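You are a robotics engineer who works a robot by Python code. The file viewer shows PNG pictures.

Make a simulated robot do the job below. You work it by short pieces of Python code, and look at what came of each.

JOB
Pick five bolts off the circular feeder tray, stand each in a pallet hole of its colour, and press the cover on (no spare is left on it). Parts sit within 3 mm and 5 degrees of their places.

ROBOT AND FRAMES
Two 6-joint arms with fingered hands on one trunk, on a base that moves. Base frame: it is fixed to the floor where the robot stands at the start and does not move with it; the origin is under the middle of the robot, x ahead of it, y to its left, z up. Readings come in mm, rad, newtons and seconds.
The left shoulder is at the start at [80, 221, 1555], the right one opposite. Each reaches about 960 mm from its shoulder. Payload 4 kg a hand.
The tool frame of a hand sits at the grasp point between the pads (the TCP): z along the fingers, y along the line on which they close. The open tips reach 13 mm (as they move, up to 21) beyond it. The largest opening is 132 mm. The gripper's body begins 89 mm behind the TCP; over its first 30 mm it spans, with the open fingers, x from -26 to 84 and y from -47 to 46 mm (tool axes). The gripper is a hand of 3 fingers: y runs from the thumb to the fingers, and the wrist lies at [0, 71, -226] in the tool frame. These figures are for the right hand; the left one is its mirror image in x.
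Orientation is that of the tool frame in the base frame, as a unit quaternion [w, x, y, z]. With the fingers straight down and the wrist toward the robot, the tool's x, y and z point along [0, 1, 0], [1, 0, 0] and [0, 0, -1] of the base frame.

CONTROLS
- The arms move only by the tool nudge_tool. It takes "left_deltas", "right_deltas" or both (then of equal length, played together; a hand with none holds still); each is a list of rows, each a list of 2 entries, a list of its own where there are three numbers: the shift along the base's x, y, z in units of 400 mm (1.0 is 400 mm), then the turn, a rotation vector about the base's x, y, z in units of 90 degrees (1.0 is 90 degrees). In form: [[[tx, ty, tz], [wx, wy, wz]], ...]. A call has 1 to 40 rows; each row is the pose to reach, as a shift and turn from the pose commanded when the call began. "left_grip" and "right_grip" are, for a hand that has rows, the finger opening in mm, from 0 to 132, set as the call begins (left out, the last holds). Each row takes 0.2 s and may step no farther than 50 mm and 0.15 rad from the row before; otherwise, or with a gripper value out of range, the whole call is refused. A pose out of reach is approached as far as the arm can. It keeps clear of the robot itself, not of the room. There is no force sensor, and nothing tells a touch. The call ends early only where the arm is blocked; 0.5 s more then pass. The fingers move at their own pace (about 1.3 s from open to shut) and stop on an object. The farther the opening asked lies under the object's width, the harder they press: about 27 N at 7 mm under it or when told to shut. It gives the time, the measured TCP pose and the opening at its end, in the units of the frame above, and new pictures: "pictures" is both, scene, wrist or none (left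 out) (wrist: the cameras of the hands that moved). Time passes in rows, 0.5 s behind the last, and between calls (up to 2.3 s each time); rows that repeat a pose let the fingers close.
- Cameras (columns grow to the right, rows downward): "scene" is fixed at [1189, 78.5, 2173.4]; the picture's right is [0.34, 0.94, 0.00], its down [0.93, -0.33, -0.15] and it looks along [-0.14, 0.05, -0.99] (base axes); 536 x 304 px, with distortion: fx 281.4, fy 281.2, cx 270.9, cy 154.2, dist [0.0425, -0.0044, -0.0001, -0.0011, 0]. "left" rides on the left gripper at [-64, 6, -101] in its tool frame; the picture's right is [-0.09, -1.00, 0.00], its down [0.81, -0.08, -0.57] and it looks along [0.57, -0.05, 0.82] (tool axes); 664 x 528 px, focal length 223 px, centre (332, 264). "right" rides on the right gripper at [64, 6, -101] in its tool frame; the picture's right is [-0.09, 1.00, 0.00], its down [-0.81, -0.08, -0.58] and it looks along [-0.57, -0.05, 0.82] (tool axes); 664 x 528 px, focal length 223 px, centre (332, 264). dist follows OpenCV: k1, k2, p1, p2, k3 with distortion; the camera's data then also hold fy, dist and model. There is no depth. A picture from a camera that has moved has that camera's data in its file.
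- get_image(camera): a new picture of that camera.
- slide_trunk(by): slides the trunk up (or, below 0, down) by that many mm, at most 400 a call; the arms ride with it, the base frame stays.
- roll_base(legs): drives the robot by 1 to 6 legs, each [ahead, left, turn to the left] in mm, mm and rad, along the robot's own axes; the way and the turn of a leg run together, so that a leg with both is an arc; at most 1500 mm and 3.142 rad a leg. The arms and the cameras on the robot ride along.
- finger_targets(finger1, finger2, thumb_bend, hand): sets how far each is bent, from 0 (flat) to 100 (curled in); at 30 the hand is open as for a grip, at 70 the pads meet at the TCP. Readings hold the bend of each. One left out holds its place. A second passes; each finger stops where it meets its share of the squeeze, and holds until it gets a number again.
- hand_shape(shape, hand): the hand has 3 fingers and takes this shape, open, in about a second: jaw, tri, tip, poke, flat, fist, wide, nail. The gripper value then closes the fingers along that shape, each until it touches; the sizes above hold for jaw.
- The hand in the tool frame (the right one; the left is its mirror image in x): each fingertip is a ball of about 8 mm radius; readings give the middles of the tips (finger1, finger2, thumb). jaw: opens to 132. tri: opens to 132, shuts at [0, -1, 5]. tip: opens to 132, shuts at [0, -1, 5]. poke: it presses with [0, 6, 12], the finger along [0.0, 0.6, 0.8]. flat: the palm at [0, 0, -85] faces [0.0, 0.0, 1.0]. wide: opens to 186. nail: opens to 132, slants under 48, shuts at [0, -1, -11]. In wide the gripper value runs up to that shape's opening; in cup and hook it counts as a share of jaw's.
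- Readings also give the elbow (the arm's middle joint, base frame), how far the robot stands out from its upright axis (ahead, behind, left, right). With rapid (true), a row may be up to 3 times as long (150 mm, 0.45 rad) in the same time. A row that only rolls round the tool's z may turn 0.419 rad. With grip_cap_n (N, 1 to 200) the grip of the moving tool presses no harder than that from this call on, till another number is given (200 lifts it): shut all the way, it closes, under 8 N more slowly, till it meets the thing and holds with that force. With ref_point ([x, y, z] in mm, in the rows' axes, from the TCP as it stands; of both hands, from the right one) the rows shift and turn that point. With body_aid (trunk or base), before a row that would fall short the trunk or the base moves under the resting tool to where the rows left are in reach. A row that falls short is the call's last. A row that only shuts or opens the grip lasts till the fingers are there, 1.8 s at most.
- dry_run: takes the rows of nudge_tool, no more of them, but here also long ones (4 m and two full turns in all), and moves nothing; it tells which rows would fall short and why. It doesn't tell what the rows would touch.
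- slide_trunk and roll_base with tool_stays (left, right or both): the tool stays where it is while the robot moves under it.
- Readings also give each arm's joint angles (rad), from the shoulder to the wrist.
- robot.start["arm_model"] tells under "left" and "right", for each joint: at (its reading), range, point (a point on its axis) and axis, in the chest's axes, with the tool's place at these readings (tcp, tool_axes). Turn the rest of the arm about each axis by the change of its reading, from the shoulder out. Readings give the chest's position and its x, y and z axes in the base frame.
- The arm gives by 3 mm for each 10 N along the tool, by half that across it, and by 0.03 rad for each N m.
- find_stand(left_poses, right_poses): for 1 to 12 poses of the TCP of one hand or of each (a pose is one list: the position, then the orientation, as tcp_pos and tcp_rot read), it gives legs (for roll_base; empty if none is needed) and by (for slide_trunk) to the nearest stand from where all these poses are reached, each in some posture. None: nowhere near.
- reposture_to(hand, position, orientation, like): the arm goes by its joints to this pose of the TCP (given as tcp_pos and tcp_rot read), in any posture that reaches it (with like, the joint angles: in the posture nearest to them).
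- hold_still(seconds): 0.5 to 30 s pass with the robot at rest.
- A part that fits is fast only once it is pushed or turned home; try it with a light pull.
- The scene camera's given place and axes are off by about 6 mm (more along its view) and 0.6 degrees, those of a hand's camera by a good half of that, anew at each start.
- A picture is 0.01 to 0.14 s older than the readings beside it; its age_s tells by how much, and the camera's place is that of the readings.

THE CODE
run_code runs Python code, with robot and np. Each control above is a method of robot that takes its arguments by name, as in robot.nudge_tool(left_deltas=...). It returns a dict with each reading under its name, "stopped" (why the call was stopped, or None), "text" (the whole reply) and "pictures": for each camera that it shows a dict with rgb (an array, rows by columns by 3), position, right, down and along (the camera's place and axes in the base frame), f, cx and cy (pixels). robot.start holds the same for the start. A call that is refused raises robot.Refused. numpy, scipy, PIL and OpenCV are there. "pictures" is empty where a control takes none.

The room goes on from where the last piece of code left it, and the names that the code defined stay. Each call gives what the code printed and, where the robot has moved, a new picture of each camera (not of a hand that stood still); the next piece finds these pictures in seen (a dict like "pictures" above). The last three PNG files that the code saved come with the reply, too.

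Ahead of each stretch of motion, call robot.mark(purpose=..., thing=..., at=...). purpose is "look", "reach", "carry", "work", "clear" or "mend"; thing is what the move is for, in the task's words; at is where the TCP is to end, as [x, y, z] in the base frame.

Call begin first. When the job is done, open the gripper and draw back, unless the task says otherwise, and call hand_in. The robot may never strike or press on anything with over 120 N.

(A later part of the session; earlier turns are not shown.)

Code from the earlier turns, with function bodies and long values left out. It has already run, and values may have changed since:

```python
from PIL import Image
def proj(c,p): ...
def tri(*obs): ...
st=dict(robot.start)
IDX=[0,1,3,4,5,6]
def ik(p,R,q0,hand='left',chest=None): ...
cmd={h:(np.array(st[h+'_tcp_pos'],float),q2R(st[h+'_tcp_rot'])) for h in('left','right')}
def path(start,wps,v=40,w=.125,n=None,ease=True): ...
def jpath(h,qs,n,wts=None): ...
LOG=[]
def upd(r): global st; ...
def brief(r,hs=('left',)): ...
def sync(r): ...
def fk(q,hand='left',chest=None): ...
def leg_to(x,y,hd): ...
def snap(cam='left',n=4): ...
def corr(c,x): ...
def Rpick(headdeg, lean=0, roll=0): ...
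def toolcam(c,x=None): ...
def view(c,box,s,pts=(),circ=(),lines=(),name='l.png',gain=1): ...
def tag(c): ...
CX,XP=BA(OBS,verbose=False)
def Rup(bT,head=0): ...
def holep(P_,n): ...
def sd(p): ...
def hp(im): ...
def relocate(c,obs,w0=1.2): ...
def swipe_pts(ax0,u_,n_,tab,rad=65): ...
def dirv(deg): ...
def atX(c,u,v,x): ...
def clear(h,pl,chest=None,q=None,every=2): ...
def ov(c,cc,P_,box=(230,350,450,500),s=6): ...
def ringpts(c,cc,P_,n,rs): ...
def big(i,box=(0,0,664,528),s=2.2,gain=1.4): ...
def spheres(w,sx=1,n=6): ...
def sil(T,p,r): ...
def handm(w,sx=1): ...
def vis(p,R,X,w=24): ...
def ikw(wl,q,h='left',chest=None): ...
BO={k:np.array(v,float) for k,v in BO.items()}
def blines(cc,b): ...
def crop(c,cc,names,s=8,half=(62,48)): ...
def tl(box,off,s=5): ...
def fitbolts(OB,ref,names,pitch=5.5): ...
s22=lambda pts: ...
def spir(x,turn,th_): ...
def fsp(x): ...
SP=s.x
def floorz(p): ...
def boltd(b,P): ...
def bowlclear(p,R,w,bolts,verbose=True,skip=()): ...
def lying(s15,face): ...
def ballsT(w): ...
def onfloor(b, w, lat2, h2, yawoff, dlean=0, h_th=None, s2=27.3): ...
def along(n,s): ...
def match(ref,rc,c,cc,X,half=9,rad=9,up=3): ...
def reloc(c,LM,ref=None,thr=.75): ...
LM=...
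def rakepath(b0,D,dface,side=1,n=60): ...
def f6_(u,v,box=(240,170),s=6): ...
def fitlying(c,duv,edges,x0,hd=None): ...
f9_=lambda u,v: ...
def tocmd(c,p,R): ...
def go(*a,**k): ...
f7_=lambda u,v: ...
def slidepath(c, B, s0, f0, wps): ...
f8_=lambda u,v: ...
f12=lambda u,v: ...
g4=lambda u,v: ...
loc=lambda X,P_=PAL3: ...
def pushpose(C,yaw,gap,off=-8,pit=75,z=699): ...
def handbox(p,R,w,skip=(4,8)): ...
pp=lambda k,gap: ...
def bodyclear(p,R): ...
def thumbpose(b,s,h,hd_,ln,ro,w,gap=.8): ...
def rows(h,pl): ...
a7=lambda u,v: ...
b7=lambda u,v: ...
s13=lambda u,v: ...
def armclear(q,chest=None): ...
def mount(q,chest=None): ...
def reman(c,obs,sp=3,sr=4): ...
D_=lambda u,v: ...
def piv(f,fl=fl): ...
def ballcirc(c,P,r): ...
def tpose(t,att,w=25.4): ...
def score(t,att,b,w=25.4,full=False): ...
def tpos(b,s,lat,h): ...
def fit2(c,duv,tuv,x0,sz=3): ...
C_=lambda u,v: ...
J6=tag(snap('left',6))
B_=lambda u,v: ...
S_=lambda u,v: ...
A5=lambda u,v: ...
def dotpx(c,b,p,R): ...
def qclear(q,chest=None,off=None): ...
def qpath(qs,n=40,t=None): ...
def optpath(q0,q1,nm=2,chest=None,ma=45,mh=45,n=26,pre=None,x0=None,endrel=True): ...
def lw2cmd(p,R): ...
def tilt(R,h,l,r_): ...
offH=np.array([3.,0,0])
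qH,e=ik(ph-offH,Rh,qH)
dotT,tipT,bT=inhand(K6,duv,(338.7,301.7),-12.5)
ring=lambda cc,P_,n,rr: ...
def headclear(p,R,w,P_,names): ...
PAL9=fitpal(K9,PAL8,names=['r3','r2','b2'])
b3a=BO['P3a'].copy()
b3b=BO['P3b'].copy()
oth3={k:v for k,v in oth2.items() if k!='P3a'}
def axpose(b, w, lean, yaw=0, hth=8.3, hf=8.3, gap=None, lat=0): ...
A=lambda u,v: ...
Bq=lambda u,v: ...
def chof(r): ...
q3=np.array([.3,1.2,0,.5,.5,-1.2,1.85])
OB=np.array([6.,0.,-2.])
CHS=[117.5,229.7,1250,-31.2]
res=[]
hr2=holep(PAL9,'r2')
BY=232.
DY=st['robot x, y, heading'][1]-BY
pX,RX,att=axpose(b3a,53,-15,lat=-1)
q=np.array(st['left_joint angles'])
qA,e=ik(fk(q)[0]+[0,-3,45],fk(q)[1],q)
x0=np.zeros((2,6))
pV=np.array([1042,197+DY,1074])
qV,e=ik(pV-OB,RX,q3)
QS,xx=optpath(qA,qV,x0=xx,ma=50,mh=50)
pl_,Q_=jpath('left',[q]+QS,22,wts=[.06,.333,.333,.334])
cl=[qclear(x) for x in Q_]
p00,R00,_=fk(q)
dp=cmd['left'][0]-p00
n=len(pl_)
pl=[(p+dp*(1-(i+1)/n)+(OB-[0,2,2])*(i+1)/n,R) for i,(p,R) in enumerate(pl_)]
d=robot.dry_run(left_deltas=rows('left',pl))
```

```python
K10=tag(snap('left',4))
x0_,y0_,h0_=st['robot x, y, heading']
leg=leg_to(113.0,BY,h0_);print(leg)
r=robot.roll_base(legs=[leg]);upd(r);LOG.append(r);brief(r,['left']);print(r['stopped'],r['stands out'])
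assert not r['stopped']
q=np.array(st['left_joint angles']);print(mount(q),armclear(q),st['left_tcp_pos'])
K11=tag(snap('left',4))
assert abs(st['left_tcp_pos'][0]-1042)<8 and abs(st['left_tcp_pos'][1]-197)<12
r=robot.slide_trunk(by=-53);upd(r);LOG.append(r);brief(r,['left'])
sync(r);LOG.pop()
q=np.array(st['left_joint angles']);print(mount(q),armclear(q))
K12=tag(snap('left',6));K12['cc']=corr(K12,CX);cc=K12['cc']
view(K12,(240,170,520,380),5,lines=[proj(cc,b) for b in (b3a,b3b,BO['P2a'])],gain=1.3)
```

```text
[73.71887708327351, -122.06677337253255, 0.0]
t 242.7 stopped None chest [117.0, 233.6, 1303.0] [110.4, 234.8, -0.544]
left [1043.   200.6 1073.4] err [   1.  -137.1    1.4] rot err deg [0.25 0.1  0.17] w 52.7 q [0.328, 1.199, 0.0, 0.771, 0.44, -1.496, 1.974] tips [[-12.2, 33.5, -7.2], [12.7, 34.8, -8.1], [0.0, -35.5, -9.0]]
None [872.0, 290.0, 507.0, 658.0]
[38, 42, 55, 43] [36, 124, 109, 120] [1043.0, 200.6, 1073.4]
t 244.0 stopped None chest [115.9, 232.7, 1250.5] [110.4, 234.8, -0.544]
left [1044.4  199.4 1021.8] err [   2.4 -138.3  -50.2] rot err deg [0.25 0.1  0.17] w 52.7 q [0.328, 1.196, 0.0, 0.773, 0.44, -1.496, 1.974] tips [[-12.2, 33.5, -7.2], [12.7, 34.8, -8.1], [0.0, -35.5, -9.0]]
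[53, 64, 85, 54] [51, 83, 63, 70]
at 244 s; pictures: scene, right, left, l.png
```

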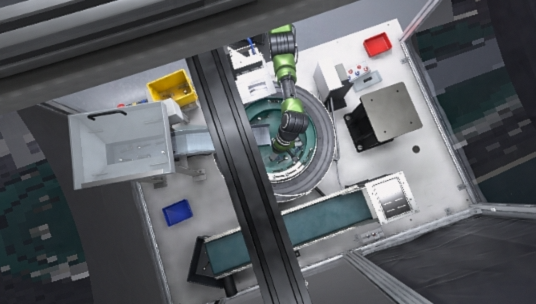

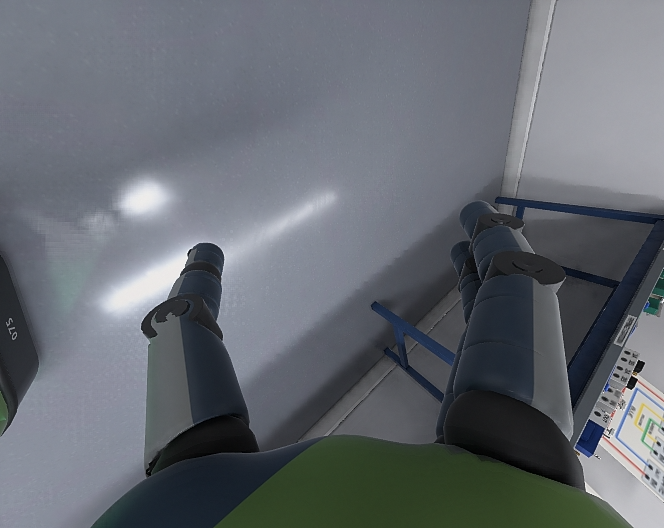

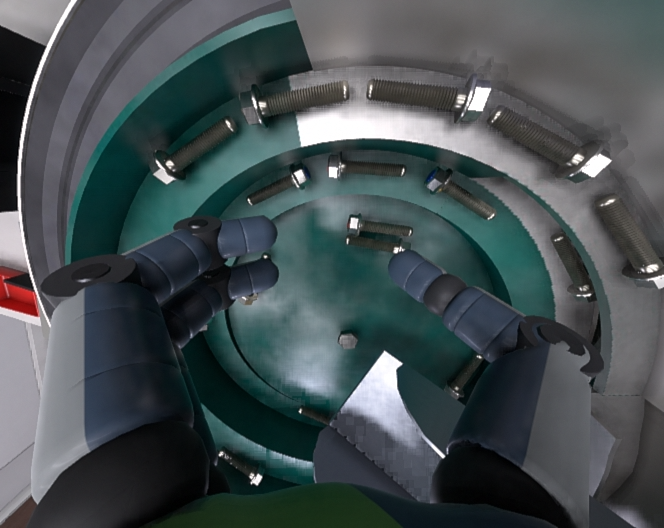

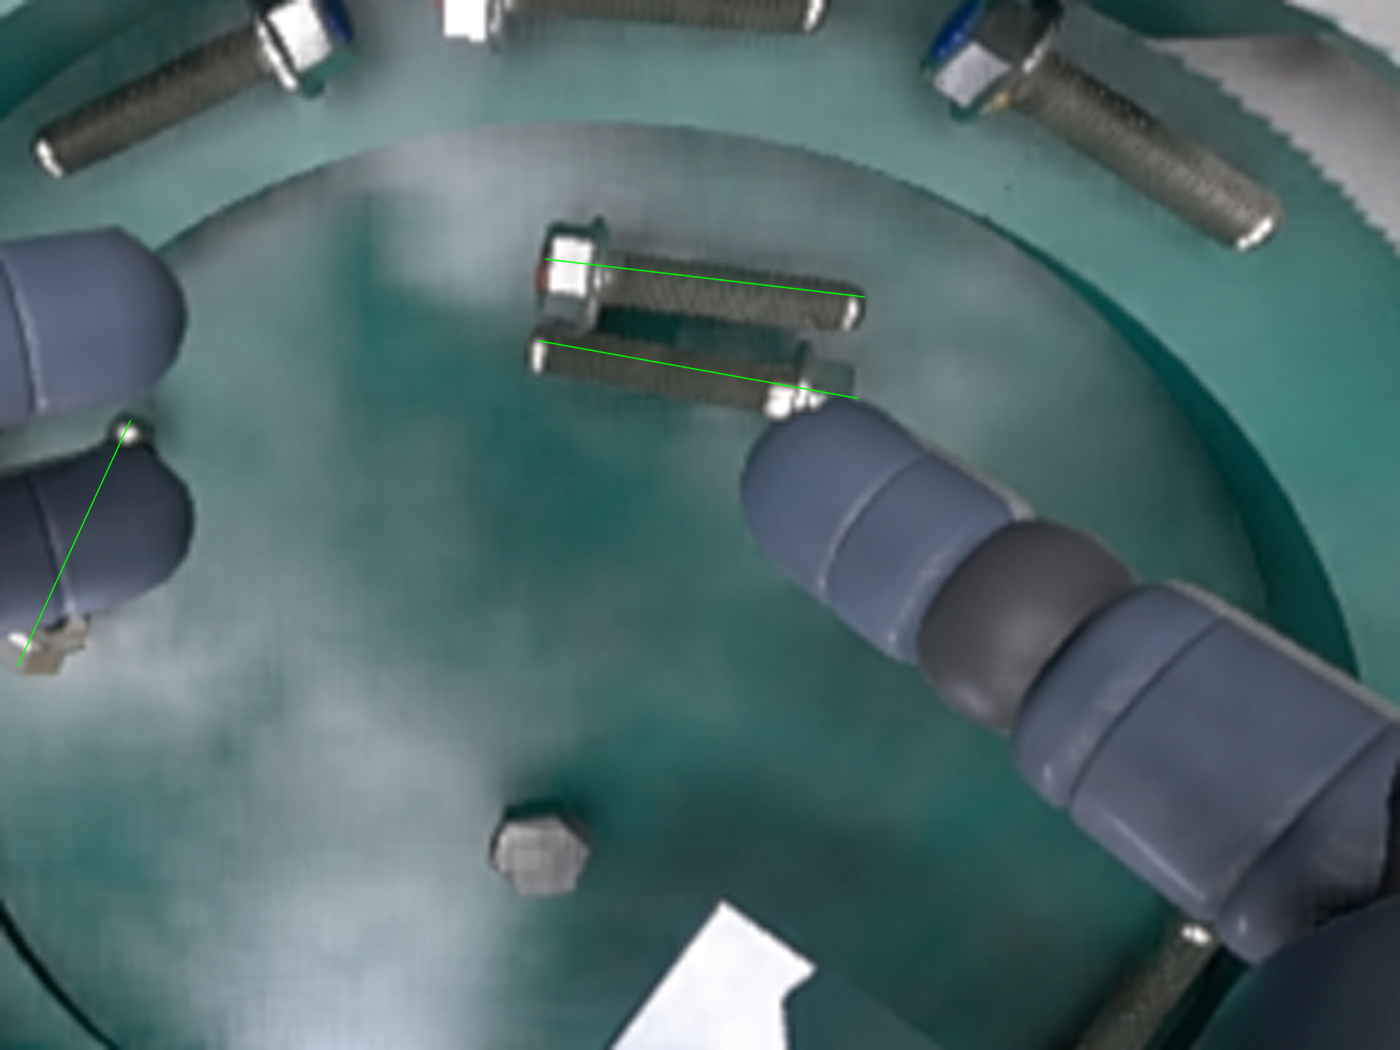

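```python
def chaincirc(c,w):
    T=toolcam(c);out=[]
    for ch in handm(w):
        for P,r_ in ch[:3]: out.append(ballcirc({'cc':T},P,r_))
    return out
a=view(J6,(30,200,630,420),2.6,lines=chaincirc(J6,41),name=None,gain=1.4);b=view(K12,(30,200,630,420),2.6,lines=chaincirc(K12,52.7),name=None,gain=1.3)
Image.fromarray(np.vstack([a,b])).save('a.png')
view(K12,(335,200,425,265),14,name='b.png',gain=1.4)
view(K11,(300,180,420,270),10,name='c.png',gain=1.4)
LM3={k:v for k,v in LM.items() if k[0]=='3'};LM3['nut']=np.array([960,160.5,974.])
for c in (K11,K12):
    try: print(reloc(c,LM3,thr=.6),c['tcp'])
    except Exception as e: print(e)
```

```text
shift [ 1.7 -1.1  0.  -0.5 -0.6  0.2] [('3bF', 0.74, 0.1)]
[1046.25  197.43 1074.06] [1044.52  198.63 1074.05]
shift [ 1.7 -1.7  0.1 -0.5 -0.5  0.2] [('3bF', 0.61, 0.1)]
[1045.27  196.94 1020.57] [1043.54  198.74 1020.45]
at 244 s; pictures: a.png, b.png, c.png
```

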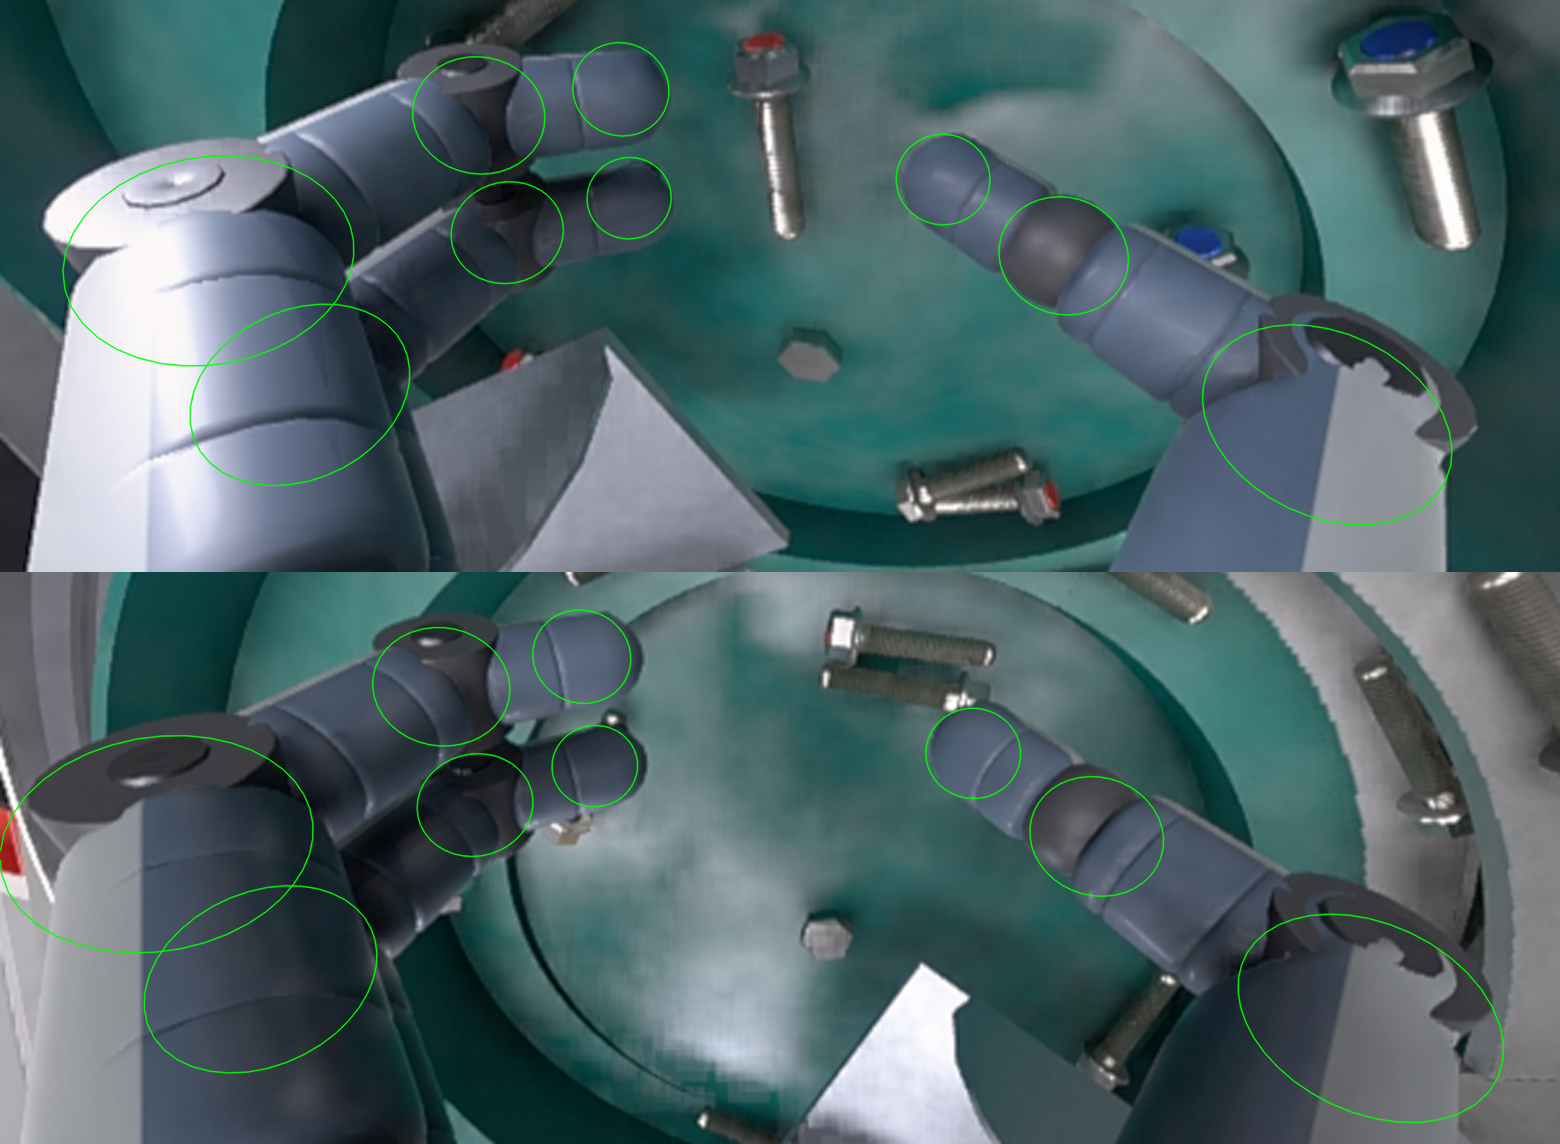

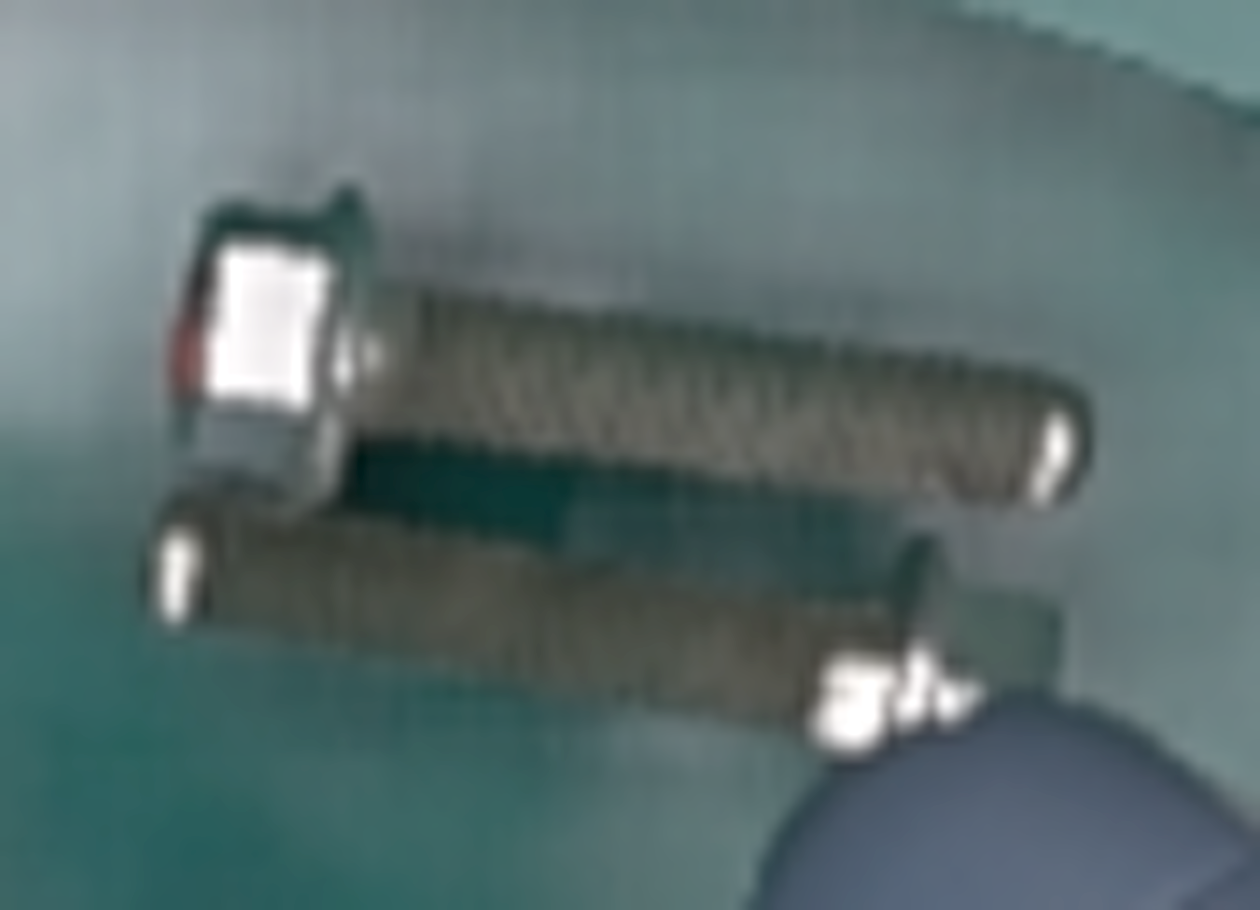

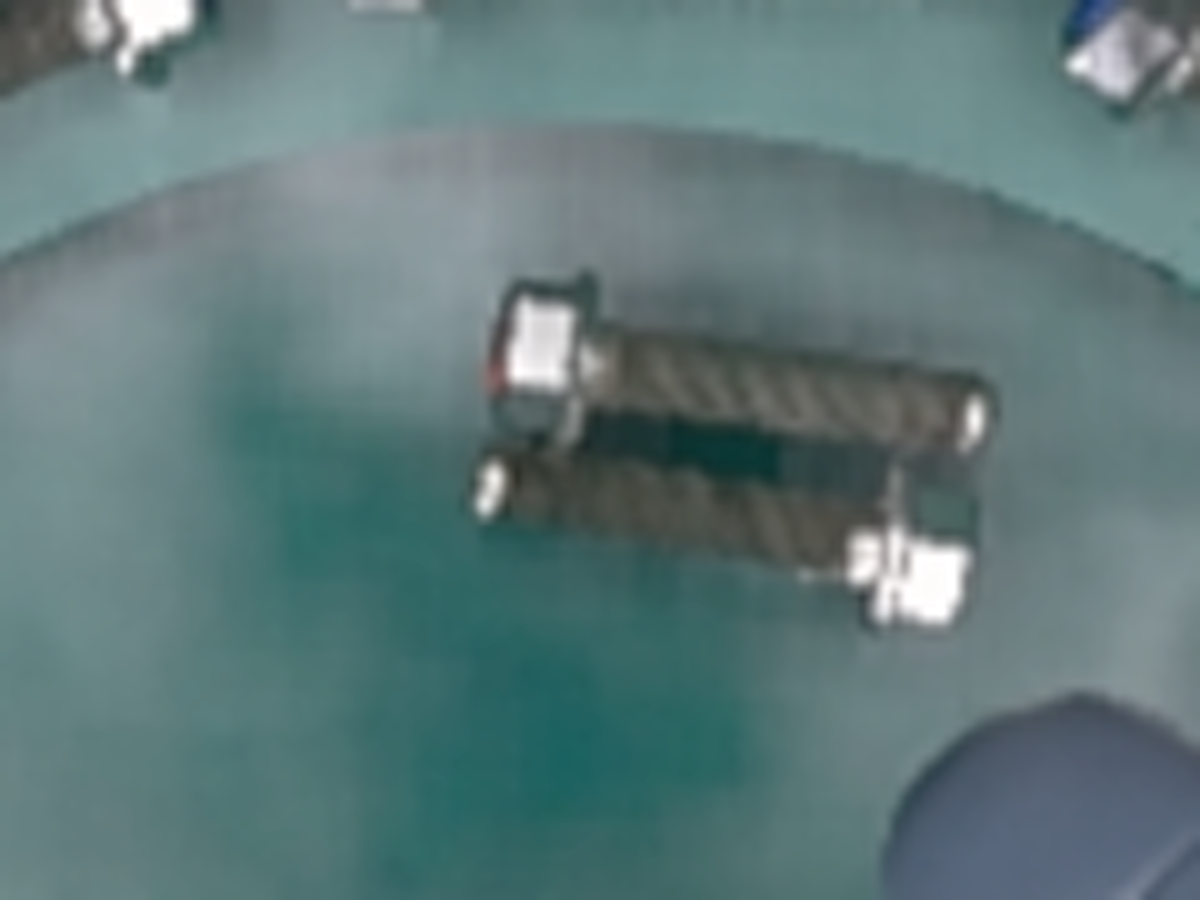

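```python
A=lambda u,v:np.array(f6_(u,v,(335,200),14));B_=lambda u,v:np.array(f6_(u,v,(300,180),10));C_=lambda u,v:np.array(f6_(u,v,(240,170),5))
obs12=[([960,160.5,974],C_(540,855),.7),(b3a[0],A(190,335),1.),(b3a[1],A(1078,443),1.),(b3b[1],A(155,572),1.),(b3b[0],A(1055,700),2.),(BO['P2a'][1],C_(130,430),2)]
print(reman(K12,obs12,sp=2.5,sr=3),K12['tcp'])
ba,xa=fit2(K12,A(190,335),A(1078,443),[1056,178,101],sz=1.5);print(ba)
bb,xb=fit2(K12,A(1055,700),A(155,572),[1046,158,280],sz=1.5);print(bb)
view(K12,(335,200,425,265),14,name='b.png',gain=1.4,lines=blines(K12['cc'],ba)+blines(K12['cc'],bb))
cc=K12['cc'];tt=np.linspace(-60,80,40)
view(K12,(180,120,560,360),3.6,name='a.png',gain=1.2,lines=[proj(cc,spir(SP,0,tt)),proj(cc,spir(SP,1,tt))])
```

```text
shift [ 1.6 -0.2 -0.5  0.  -0.5  0.2]
[[0.2, -0.1], [-0.6, 0.1], [-0.1, -0.0], [0.7, -0.6], [0.1, 1.9], [-0.9, -0.1]]
[1045.24  198.57 1019.89] [1043.54  198.74 1020.45]
bolt [1056.   178.7  100.8   -0.3] [-0.2 -0.   0.2  0.1 -0.2]
[[1053.15  193.36  968.17]
 [1062.15  146.25  962.4 ]]
bolt [1046.7  158.4  282.3   -0.3] [ 0.2  0.  -0.2 -0.  -0.2]
[[1049.93  143.73  968.98]
 [1039.69  190.7   964.32]]
at 244 s; pictures: b.png, a.png
```

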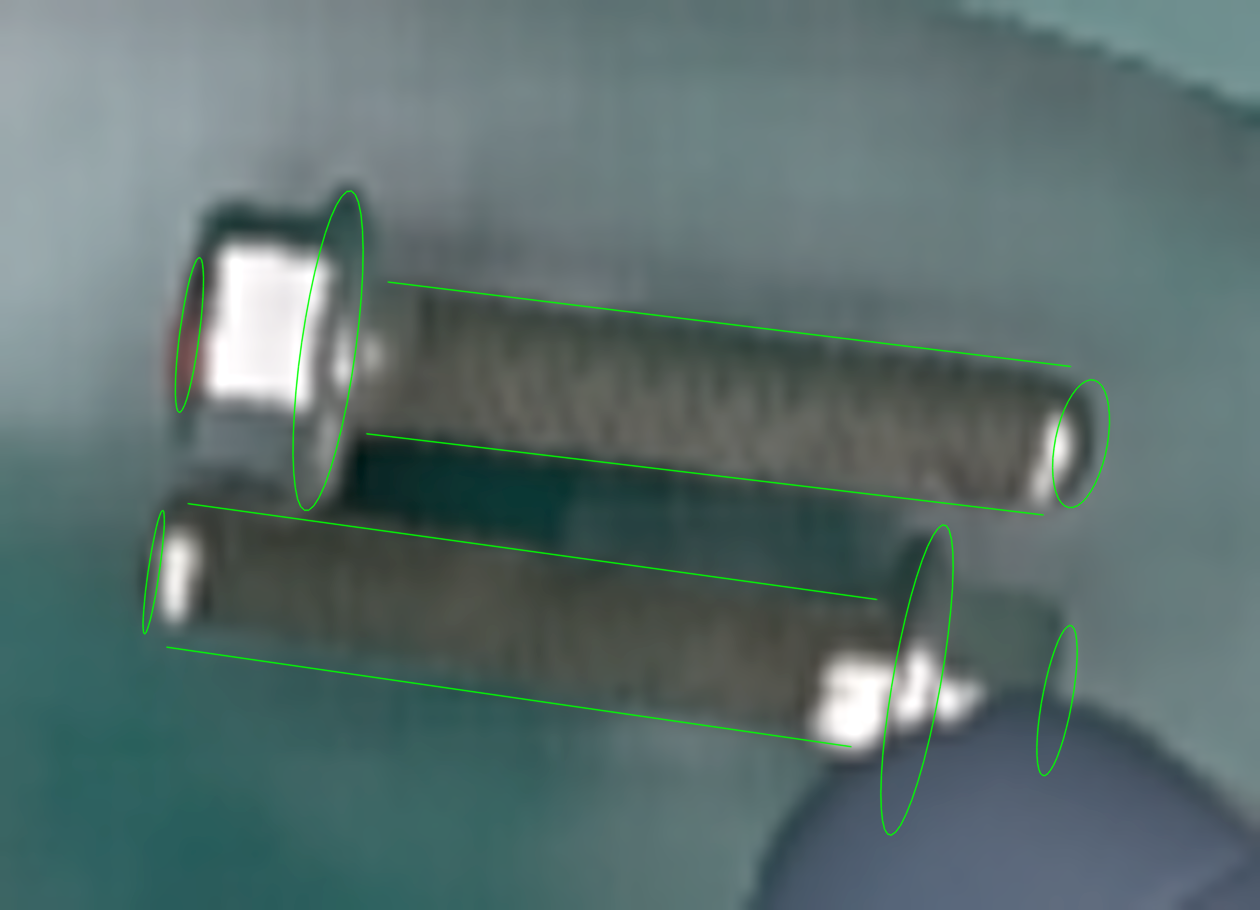

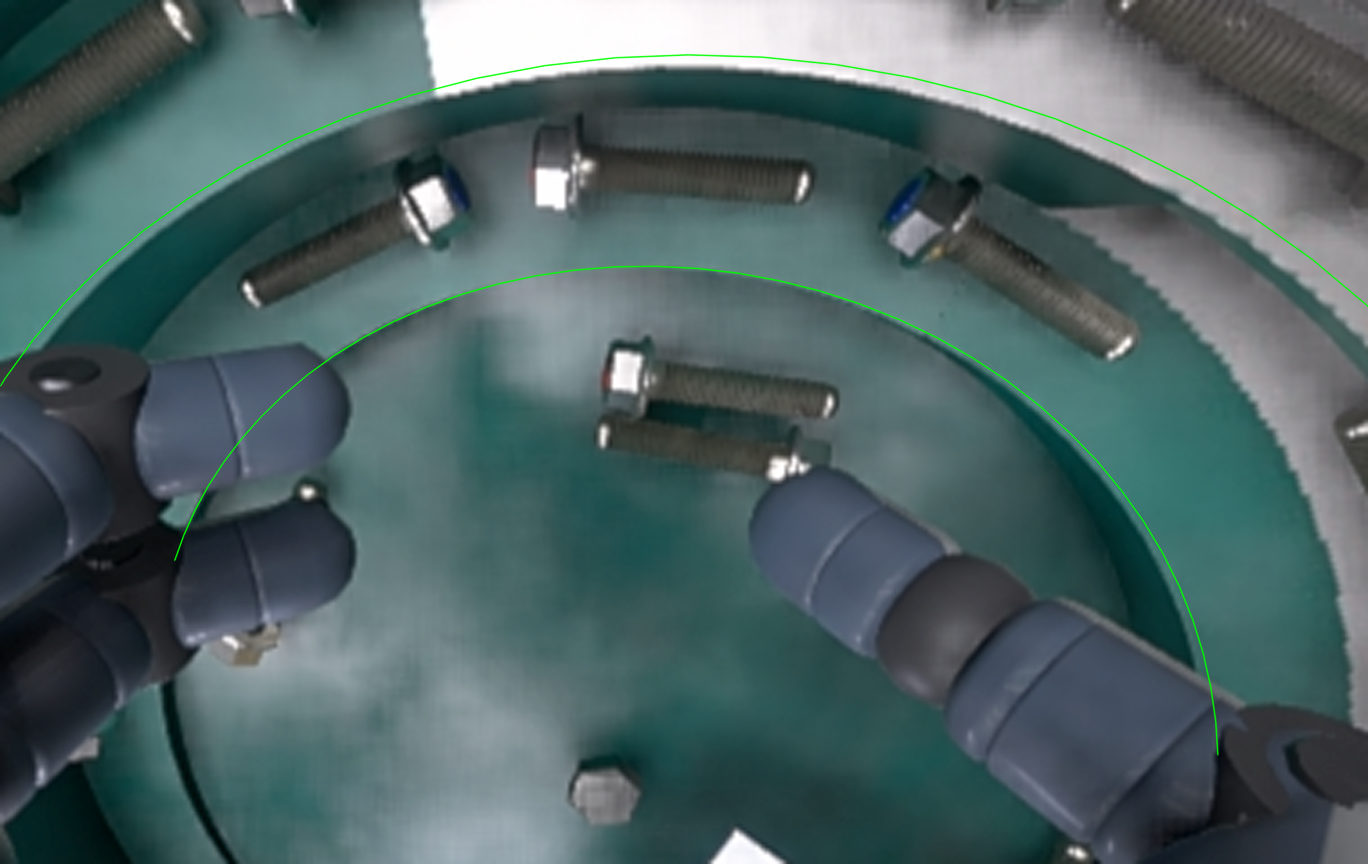

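```python
_handm0=globals().get('_handm0',handm)
def handm(w,sx=1):
    H=_handm0(w,sx)
    if w>30:
        k=max(0,w-48)
        yf=np.interp(w,[24.2,41.2,52.7],[20.2,29.0,34.3]);zf=np.interp(w,[24.2,41.2,48,52.7],[-10.3,-10.5,-10.2,-7.8])
        yt=np.interp(w,[24.2,41.2,52.7],[-21,-30.2,-35.6]);zt_=np.interp(w,[24.2,41.2,48,52.7],[-12,-11.5,-11.2,-9.2])
        for i in(0,1): H[i][0]=(np.array([H[i][0][0][0],yf,zf]),8)
        H[2][0]=(np.array([0,yt,zt_]),8.3)
    return H
oth3['P3b']=bb;oth3.pop('P1a',None)
pX,RX,att=axpose(ba,52.7,-15,lat=-1.0);print(pX,att);bowlclear(pX,RX,52.7,{**oth3,'P3a':ba})
q=np.array(st['left_joint angles']);FKO=K12['pw']-fk(q)[0];print(FKO)
pl=path((K12['pw'],K12['Rw']),[(pX+[-3,4,32],RX),(pX+[-1,0,18],RX)],n=7)
for p,R in pl+[(pX,RX)]:
    qq,e=ik(p-FKO,R,q);print(qq[IDX].round(2),round(e,1),min(mount(qq)),armclear(qq),round(bodyclear(p,R)),end='');bowlclear(p,R,52.7,{**oth3,'P3a':ba})
plc=[tocmd(K12,p,R) for p,R in pl]
d=robot.dry_run(left_deltas=rows('left',plc+[tocmd(K12,pX-[0,0,3],RX)]));print(d['text'][:200]);assert 'every row' in d['text']
r=go(pl=plc,pictures=None)
K13=tag(snap('left',6));K13['cc']=corr(K13,CX);cc=dict(K13['cc']);cc['position']=cc['position']+K12['pw']-K12['tcp']
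view(K13,(240,170,440,320),7,lines=blines(cc,ba)+blines(cc,bb),gain=1.3);view(K13,(240,170,440,400),6,gain=1.3,name='a.png')
```

```text
[1058.71  170.48  961.05] (np.float64(10.8), -15, -5.5)
   [1058.7  170.5  961.1] floor 0.0(th0.0) trk0 1.1(f10.0) P3b 1.6(f20.0) P3a 3.1(th0.0)
[ 8.39 -1.53 -4.22]
[ 0.32  1.21  0.75  0.44 -1.48  1.97] 0.0 51 [49, 85, 65, 71] 44   [1046.7  195.1 1017.6] 
[ 0.32  1.22  0.7   0.44 -1.45  1.96] 0.0 47 [45, 86, 68, 71] 40   [1049.4  188.7 1012.6] 
[ 0.31  1.23  0.65  0.45 -1.41  1.95] 0.0 43 [42, 88, 71, 71] 38   [1052.3  182.  1005.5] 
[ 0.3   1.24  0.61  0.45 -1.38  1.94] 0.0 41 [40, 89, 73, 70] 36   [1054.6  176.8  997.7] 
[ 0.3   1.25  0.57  0.45 -1.35  1.93] 0.0 39 [39, 91, 75, 69] 37   [1056.4  173.   989.3] 
[ 0.3   1.26  0.54  0.45 -1.32  1.92] 0.0 39 [39, 91, 76, 67] 37   [1057.3  171.2  982.6] 
[ 0.3   1.26  0.52  0.46 -1.31  1.91] 0.0 39 [39, 91, 76, 66] 36   [1057.7  170.5  979.1] P3b 8.9(th0.0)
[ 0.3   1.25  0.48  0.46 -1.27  1.89] 0.0 42 [44, 90, 75, 60] 31   [1058.7  170.5  961.1] floor 0.0(th0.0) trk0 1.1(f10.0) P3b 1.6(f20.0) P3a 3.1(th0.0)
every row is in reach
left fingertips at the last pose, as now bent (base frame): [[1059.0, 206.0, 973.0], [1036.0, 202.0, 966.0], [1062.0, 136.0, 964.0]]
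t 246.6 stopped None chest [116.1, 232.5, 1250.5] [110.4, 234.8, -0.544]
left [1055.6  171.8  979.7] err [-1.3  0.5 -1.3] rot err deg [ 0.3   0.02 -0.11] w 52.7 q [0.297, 1.243, 0.0, 0.552, 0.45, -1.323, 1.918] tips [[-12.2, 33.5, -7.2], [12.7, 34.8, -8.1], [0.0, -35.5, -9.0]]
at 247 s; pictures: scene, left, l.png, a.png
```

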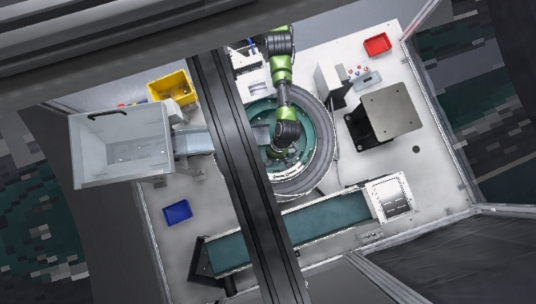

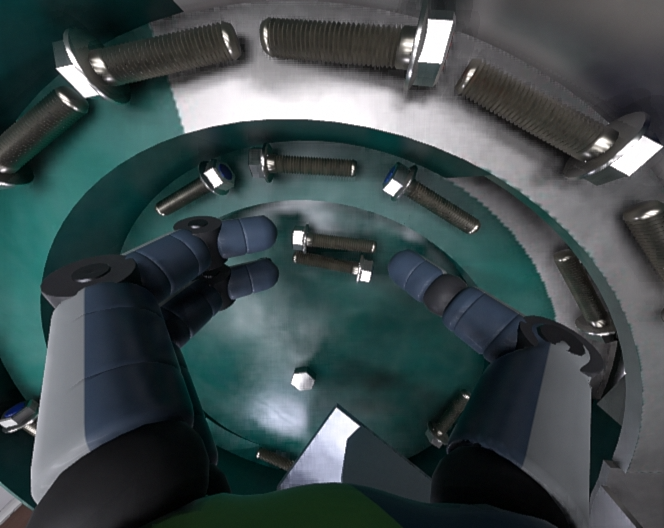

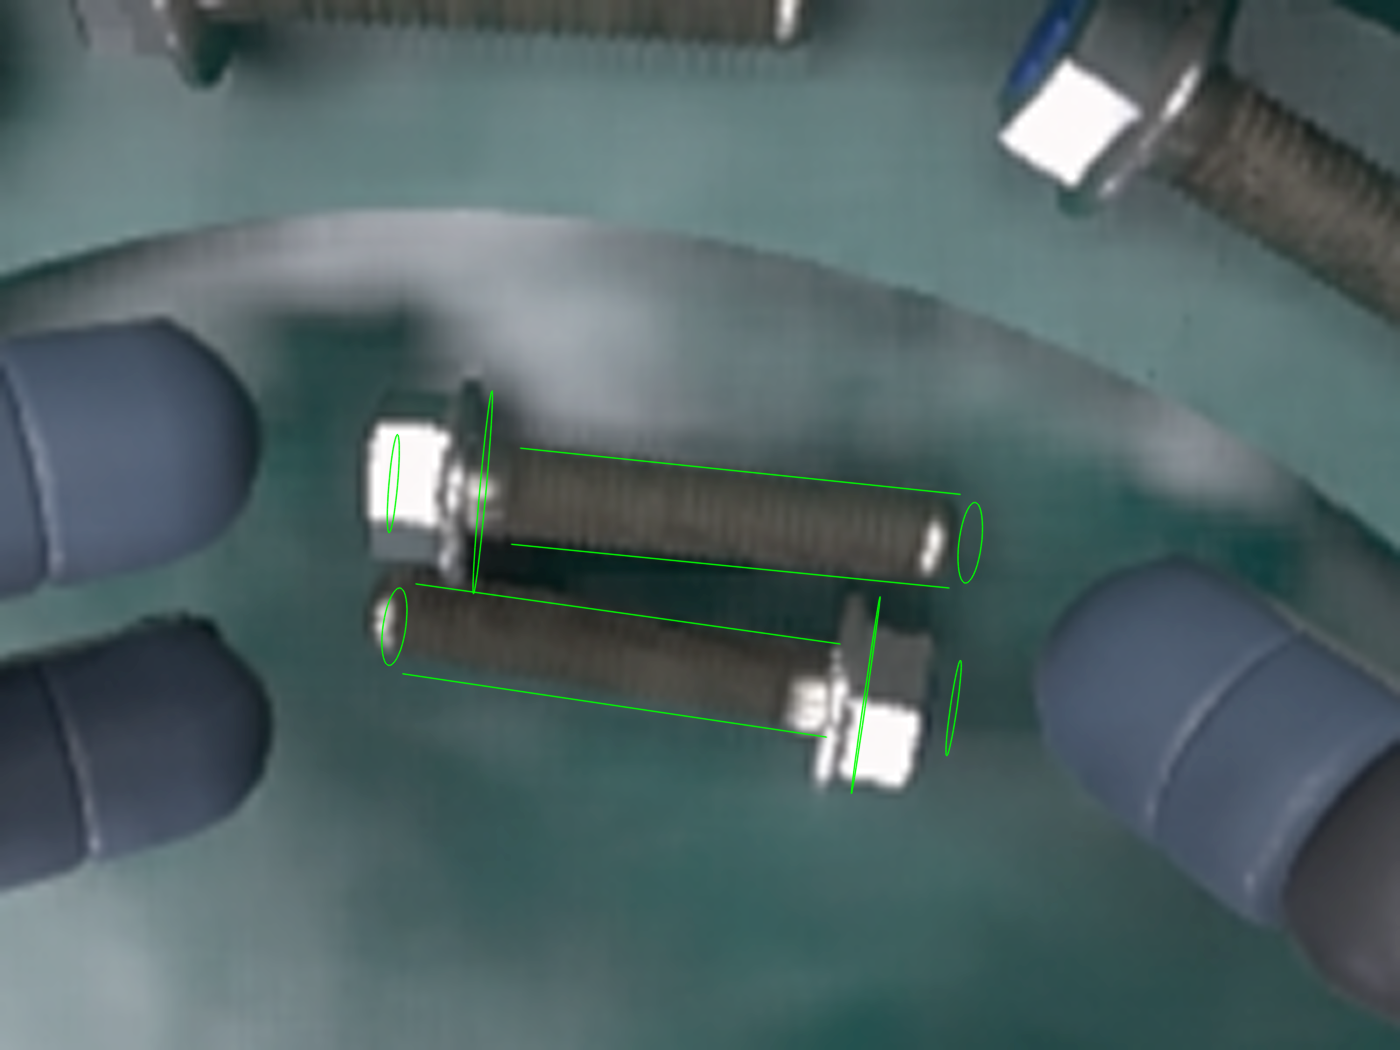

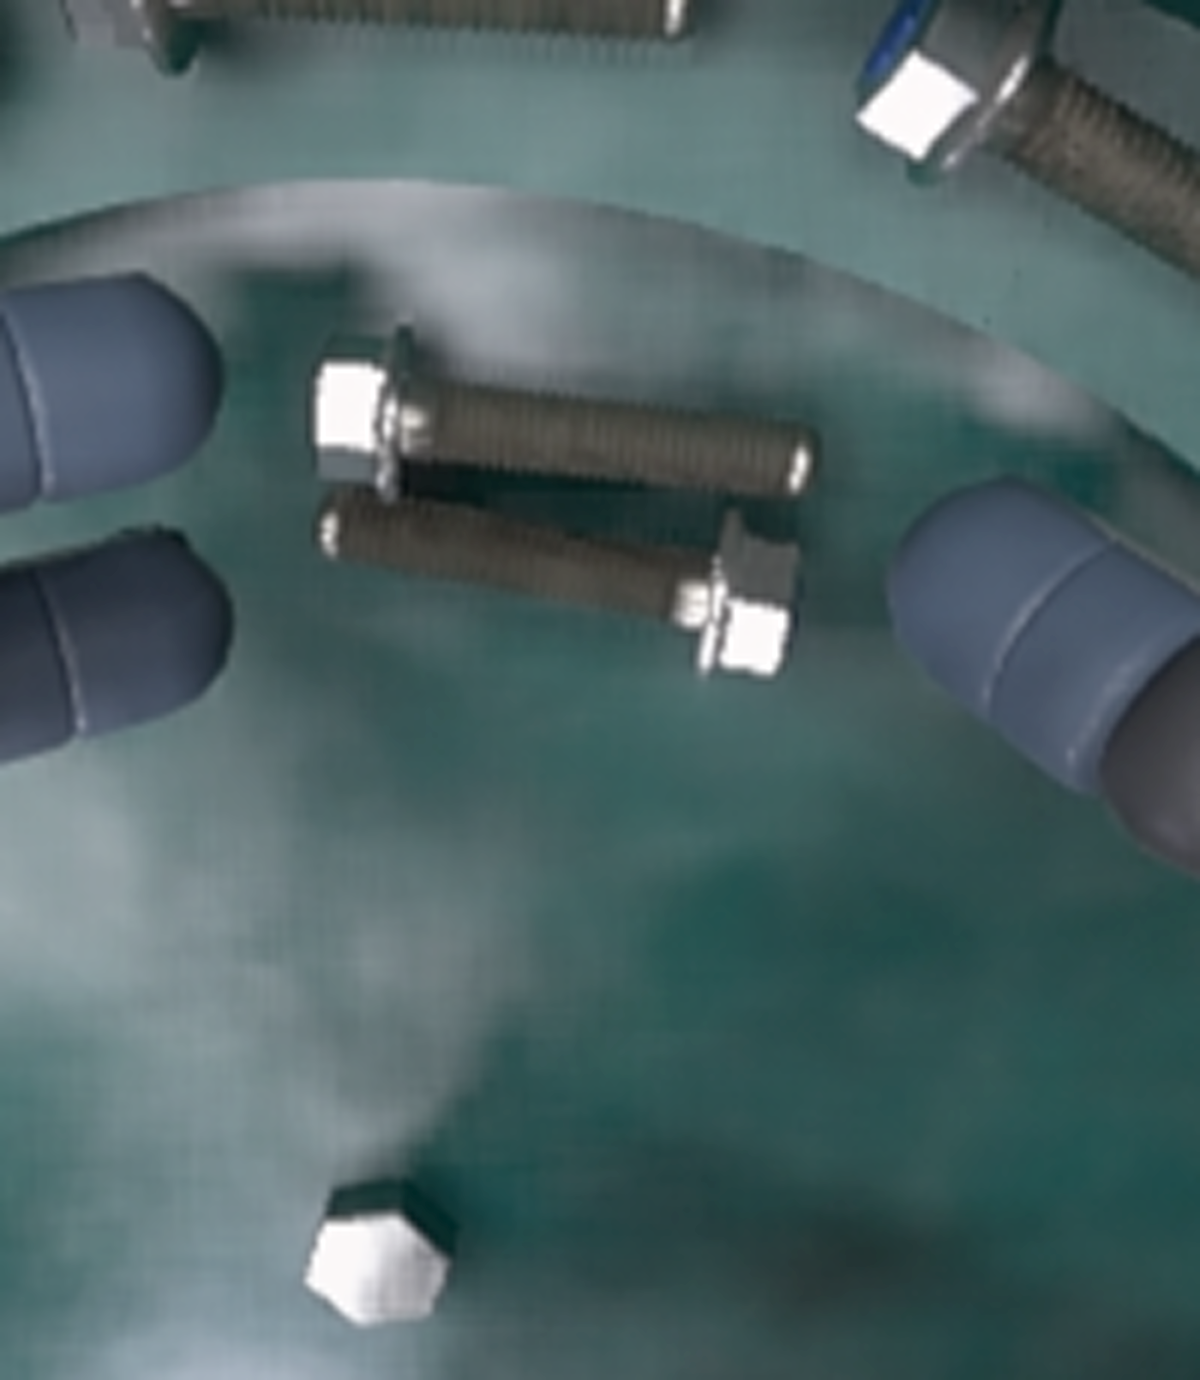

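```python
A=lambda u,v:np.array(f6_(u,v,(240,170),6))
obs13=[([960,160.5,974],A(377,1266),.7),(ba[0],A(314,410),1.),(ba[1],A(810,463),1.5),(bb[1],A(323,532),1.),(bb[0],A(793,612),1.5)]
print(reman(K13,obs13,sp=2.5,sr=3),K13['tcp'],pX+[-1,0,18])
ba2,xa=fit2(K13,A(314,410),A(810,463),[1056,178,101],sz=1.5);print(ba2)
bb2,xb=fit2(K13,A(793,612),A(323,532),[1046,158,280],sz=1.5);print(bb2)
A12=lambda u,v:np.array(f6_(u,v,(335,200),14))
print(tri((K12['cc'],*A12(190,335)),(K13['cc'],*A(314,410))),tri((K12['cc'],*A12(1065,443)),(K13['cc'],*A(810,463))))
view(K13,(280,210,390,295),12,lines=blines(K13['cc'],ba2)+blines(K13['cc'],bb2),gain=1.3)
```

```text
shift [ 1.7 -2.1 -1.8  0.  -0.9  1.3]
[[0.4, -0.2], [-0.2, 0.2], [0.4, 0.0], [-1.3, 0.5], [0.8, -1.0]]
[1056.37  169.58  977.84] [1054.56  171.77  979.63] [1057.71  170.48  979.05]
bolt [1055.9  178.7  100.6   -0.7] [-0.2 -0.   0.3  0.  -0.5]
[[1053.17  193.43  967.8 ]
 [1062.02  146.29  962.04]]
bolt [1045.9  158.1  281.    -1.9] [ 0.7  0.1 -0.8 -0.1 -1.3]
[[1048.73  143.39  967.51]
 [1039.57  190.58  962.75]]
(array([1053.2,  193.3,  967.9]), [0.1, 0.1]) (array([1061.5,  146. ,  959.4]), [0.1, 0.1])
at 247 s; pictures: l.png
```

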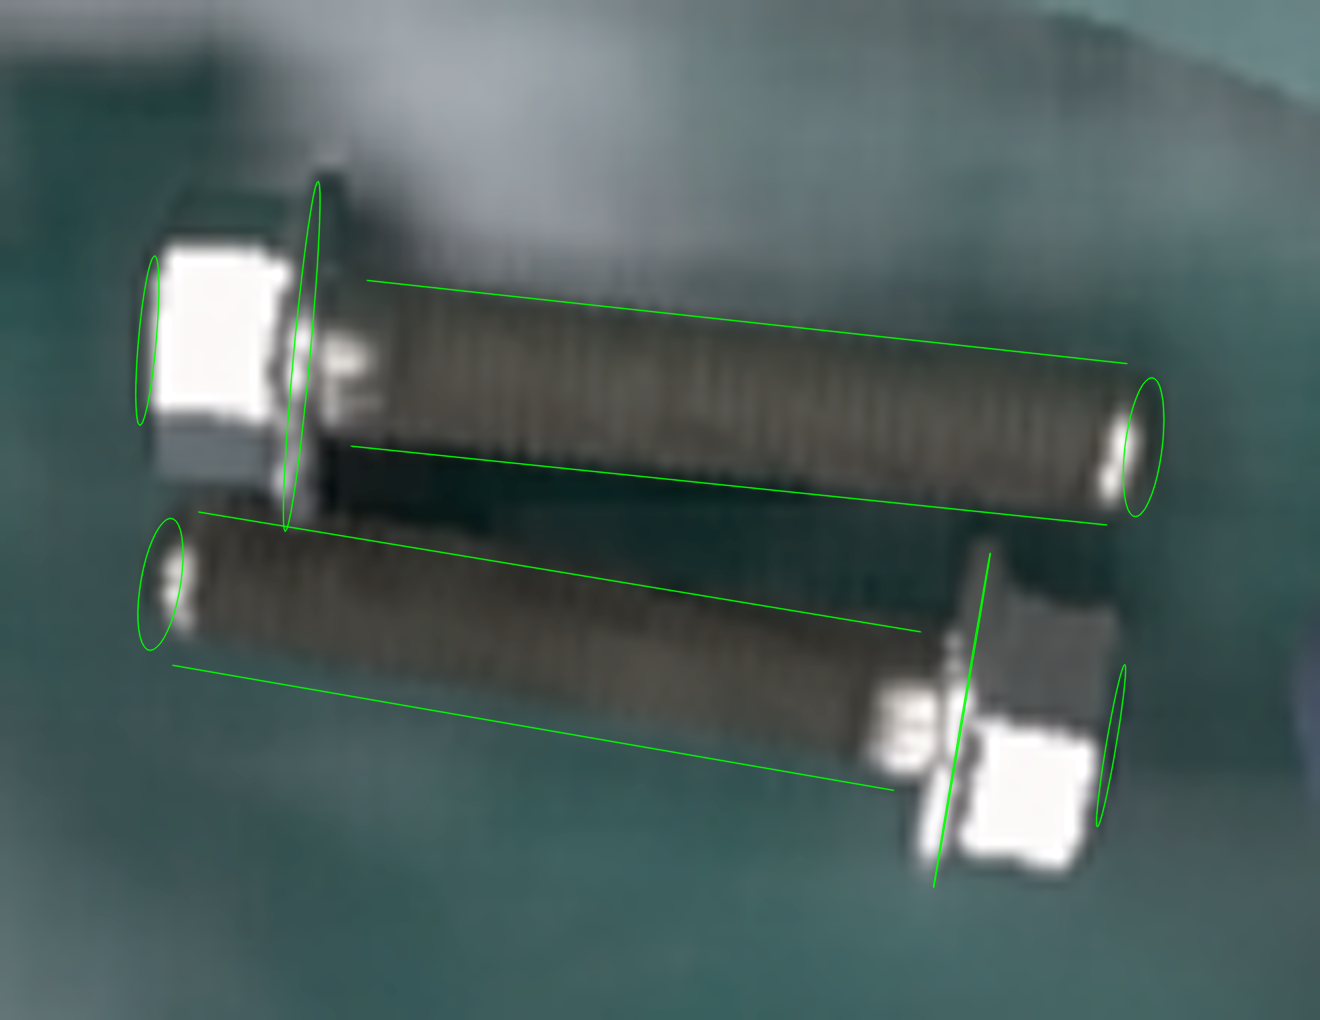

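```python
oth3['P3b']=bb2
pX,RX,att=axpose(ba2,52.7,-15,yaw=0.9,lat=-0.5);pX=pX+[0,0,-1.2]+0.4*np.r_[dirv(101)[:2],0];print(pX,att);bowlclear(pX,RX,52.7,{**oth3,'P3a':ba2})
u=(ba2[1]-ba2[0])/48.3;nn=np.r_[dirv(10.6)[:2],0];up=np.cross(nn,-u);up*=np.sign(up[2])
for w in (52.7,44.5): print(w,[(round(float((P-ba2[0])@u),1),round(float((P-ba2[0])@nn),1),round(float((P-ba2[0])@up),1)) for P in np.array(ballsT(w))@RX.T+pX])
pl=[(pX+[-.3,0,13],RX),(pX+[0,0,8],RX),(pX+[0,0,4],RX),(pX+[0,0,1.3],RX),(pX,RX)]
r=go(pl=[tocmd(K13,p,R) for p,R in pl],pictures=None)
K14=tag(snap('left',6));K14['cc']=corr(K14,CX);T=toolcam(K14);print(K14['tcp'])
view(K14,(240,190,440,330),7,lines=blines(T,(ba2-pX)@RX)+blines(T,(bb2-pX)@RX),gain=1.3);view(K14,(240,190,440,430),6,gain=1.3,name='a.png')
```

```text
[1059.05  171.06  959.81] (np.float64(11.5), -15, -5.6)
   [1059.   171.1  959.8] floor -1.2(th0.0) trk0 0.8(f10.0) P3b 2.0(f20.0) P3a 2.7(th0.0)
52.7 [(-11.1, 9.8, 4.5), (-10.0, -13.3, -1.6), (59.3, 0.8, 4.6)]
44.5 [(-7.3, 9.3, 7.1), (-6.2, -13.8, 1.0), (55.4, 0.1, 6.6)]
t 248.0 stopped None chest [116.0, 232.5, 1250.5] [110.4, 234.8, -0.544]
left [1057.6  174.1  962.4] err [-1.9  1.3 -0.5] rot err deg [-0.05 -0.03 -0.07] w 52.7 q [0.3, 1.236, 0.0, 0.511, 0.459, -1.269, 1.906] tips [[-12.2, 33.5, -7.2], [12.7, 34.8, -8.1], [0.0, -35.5, -9.0]]
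[1058.22  173.22  961.2 ]
at 248 s; pictures: scene, left, l.png, a.png
```

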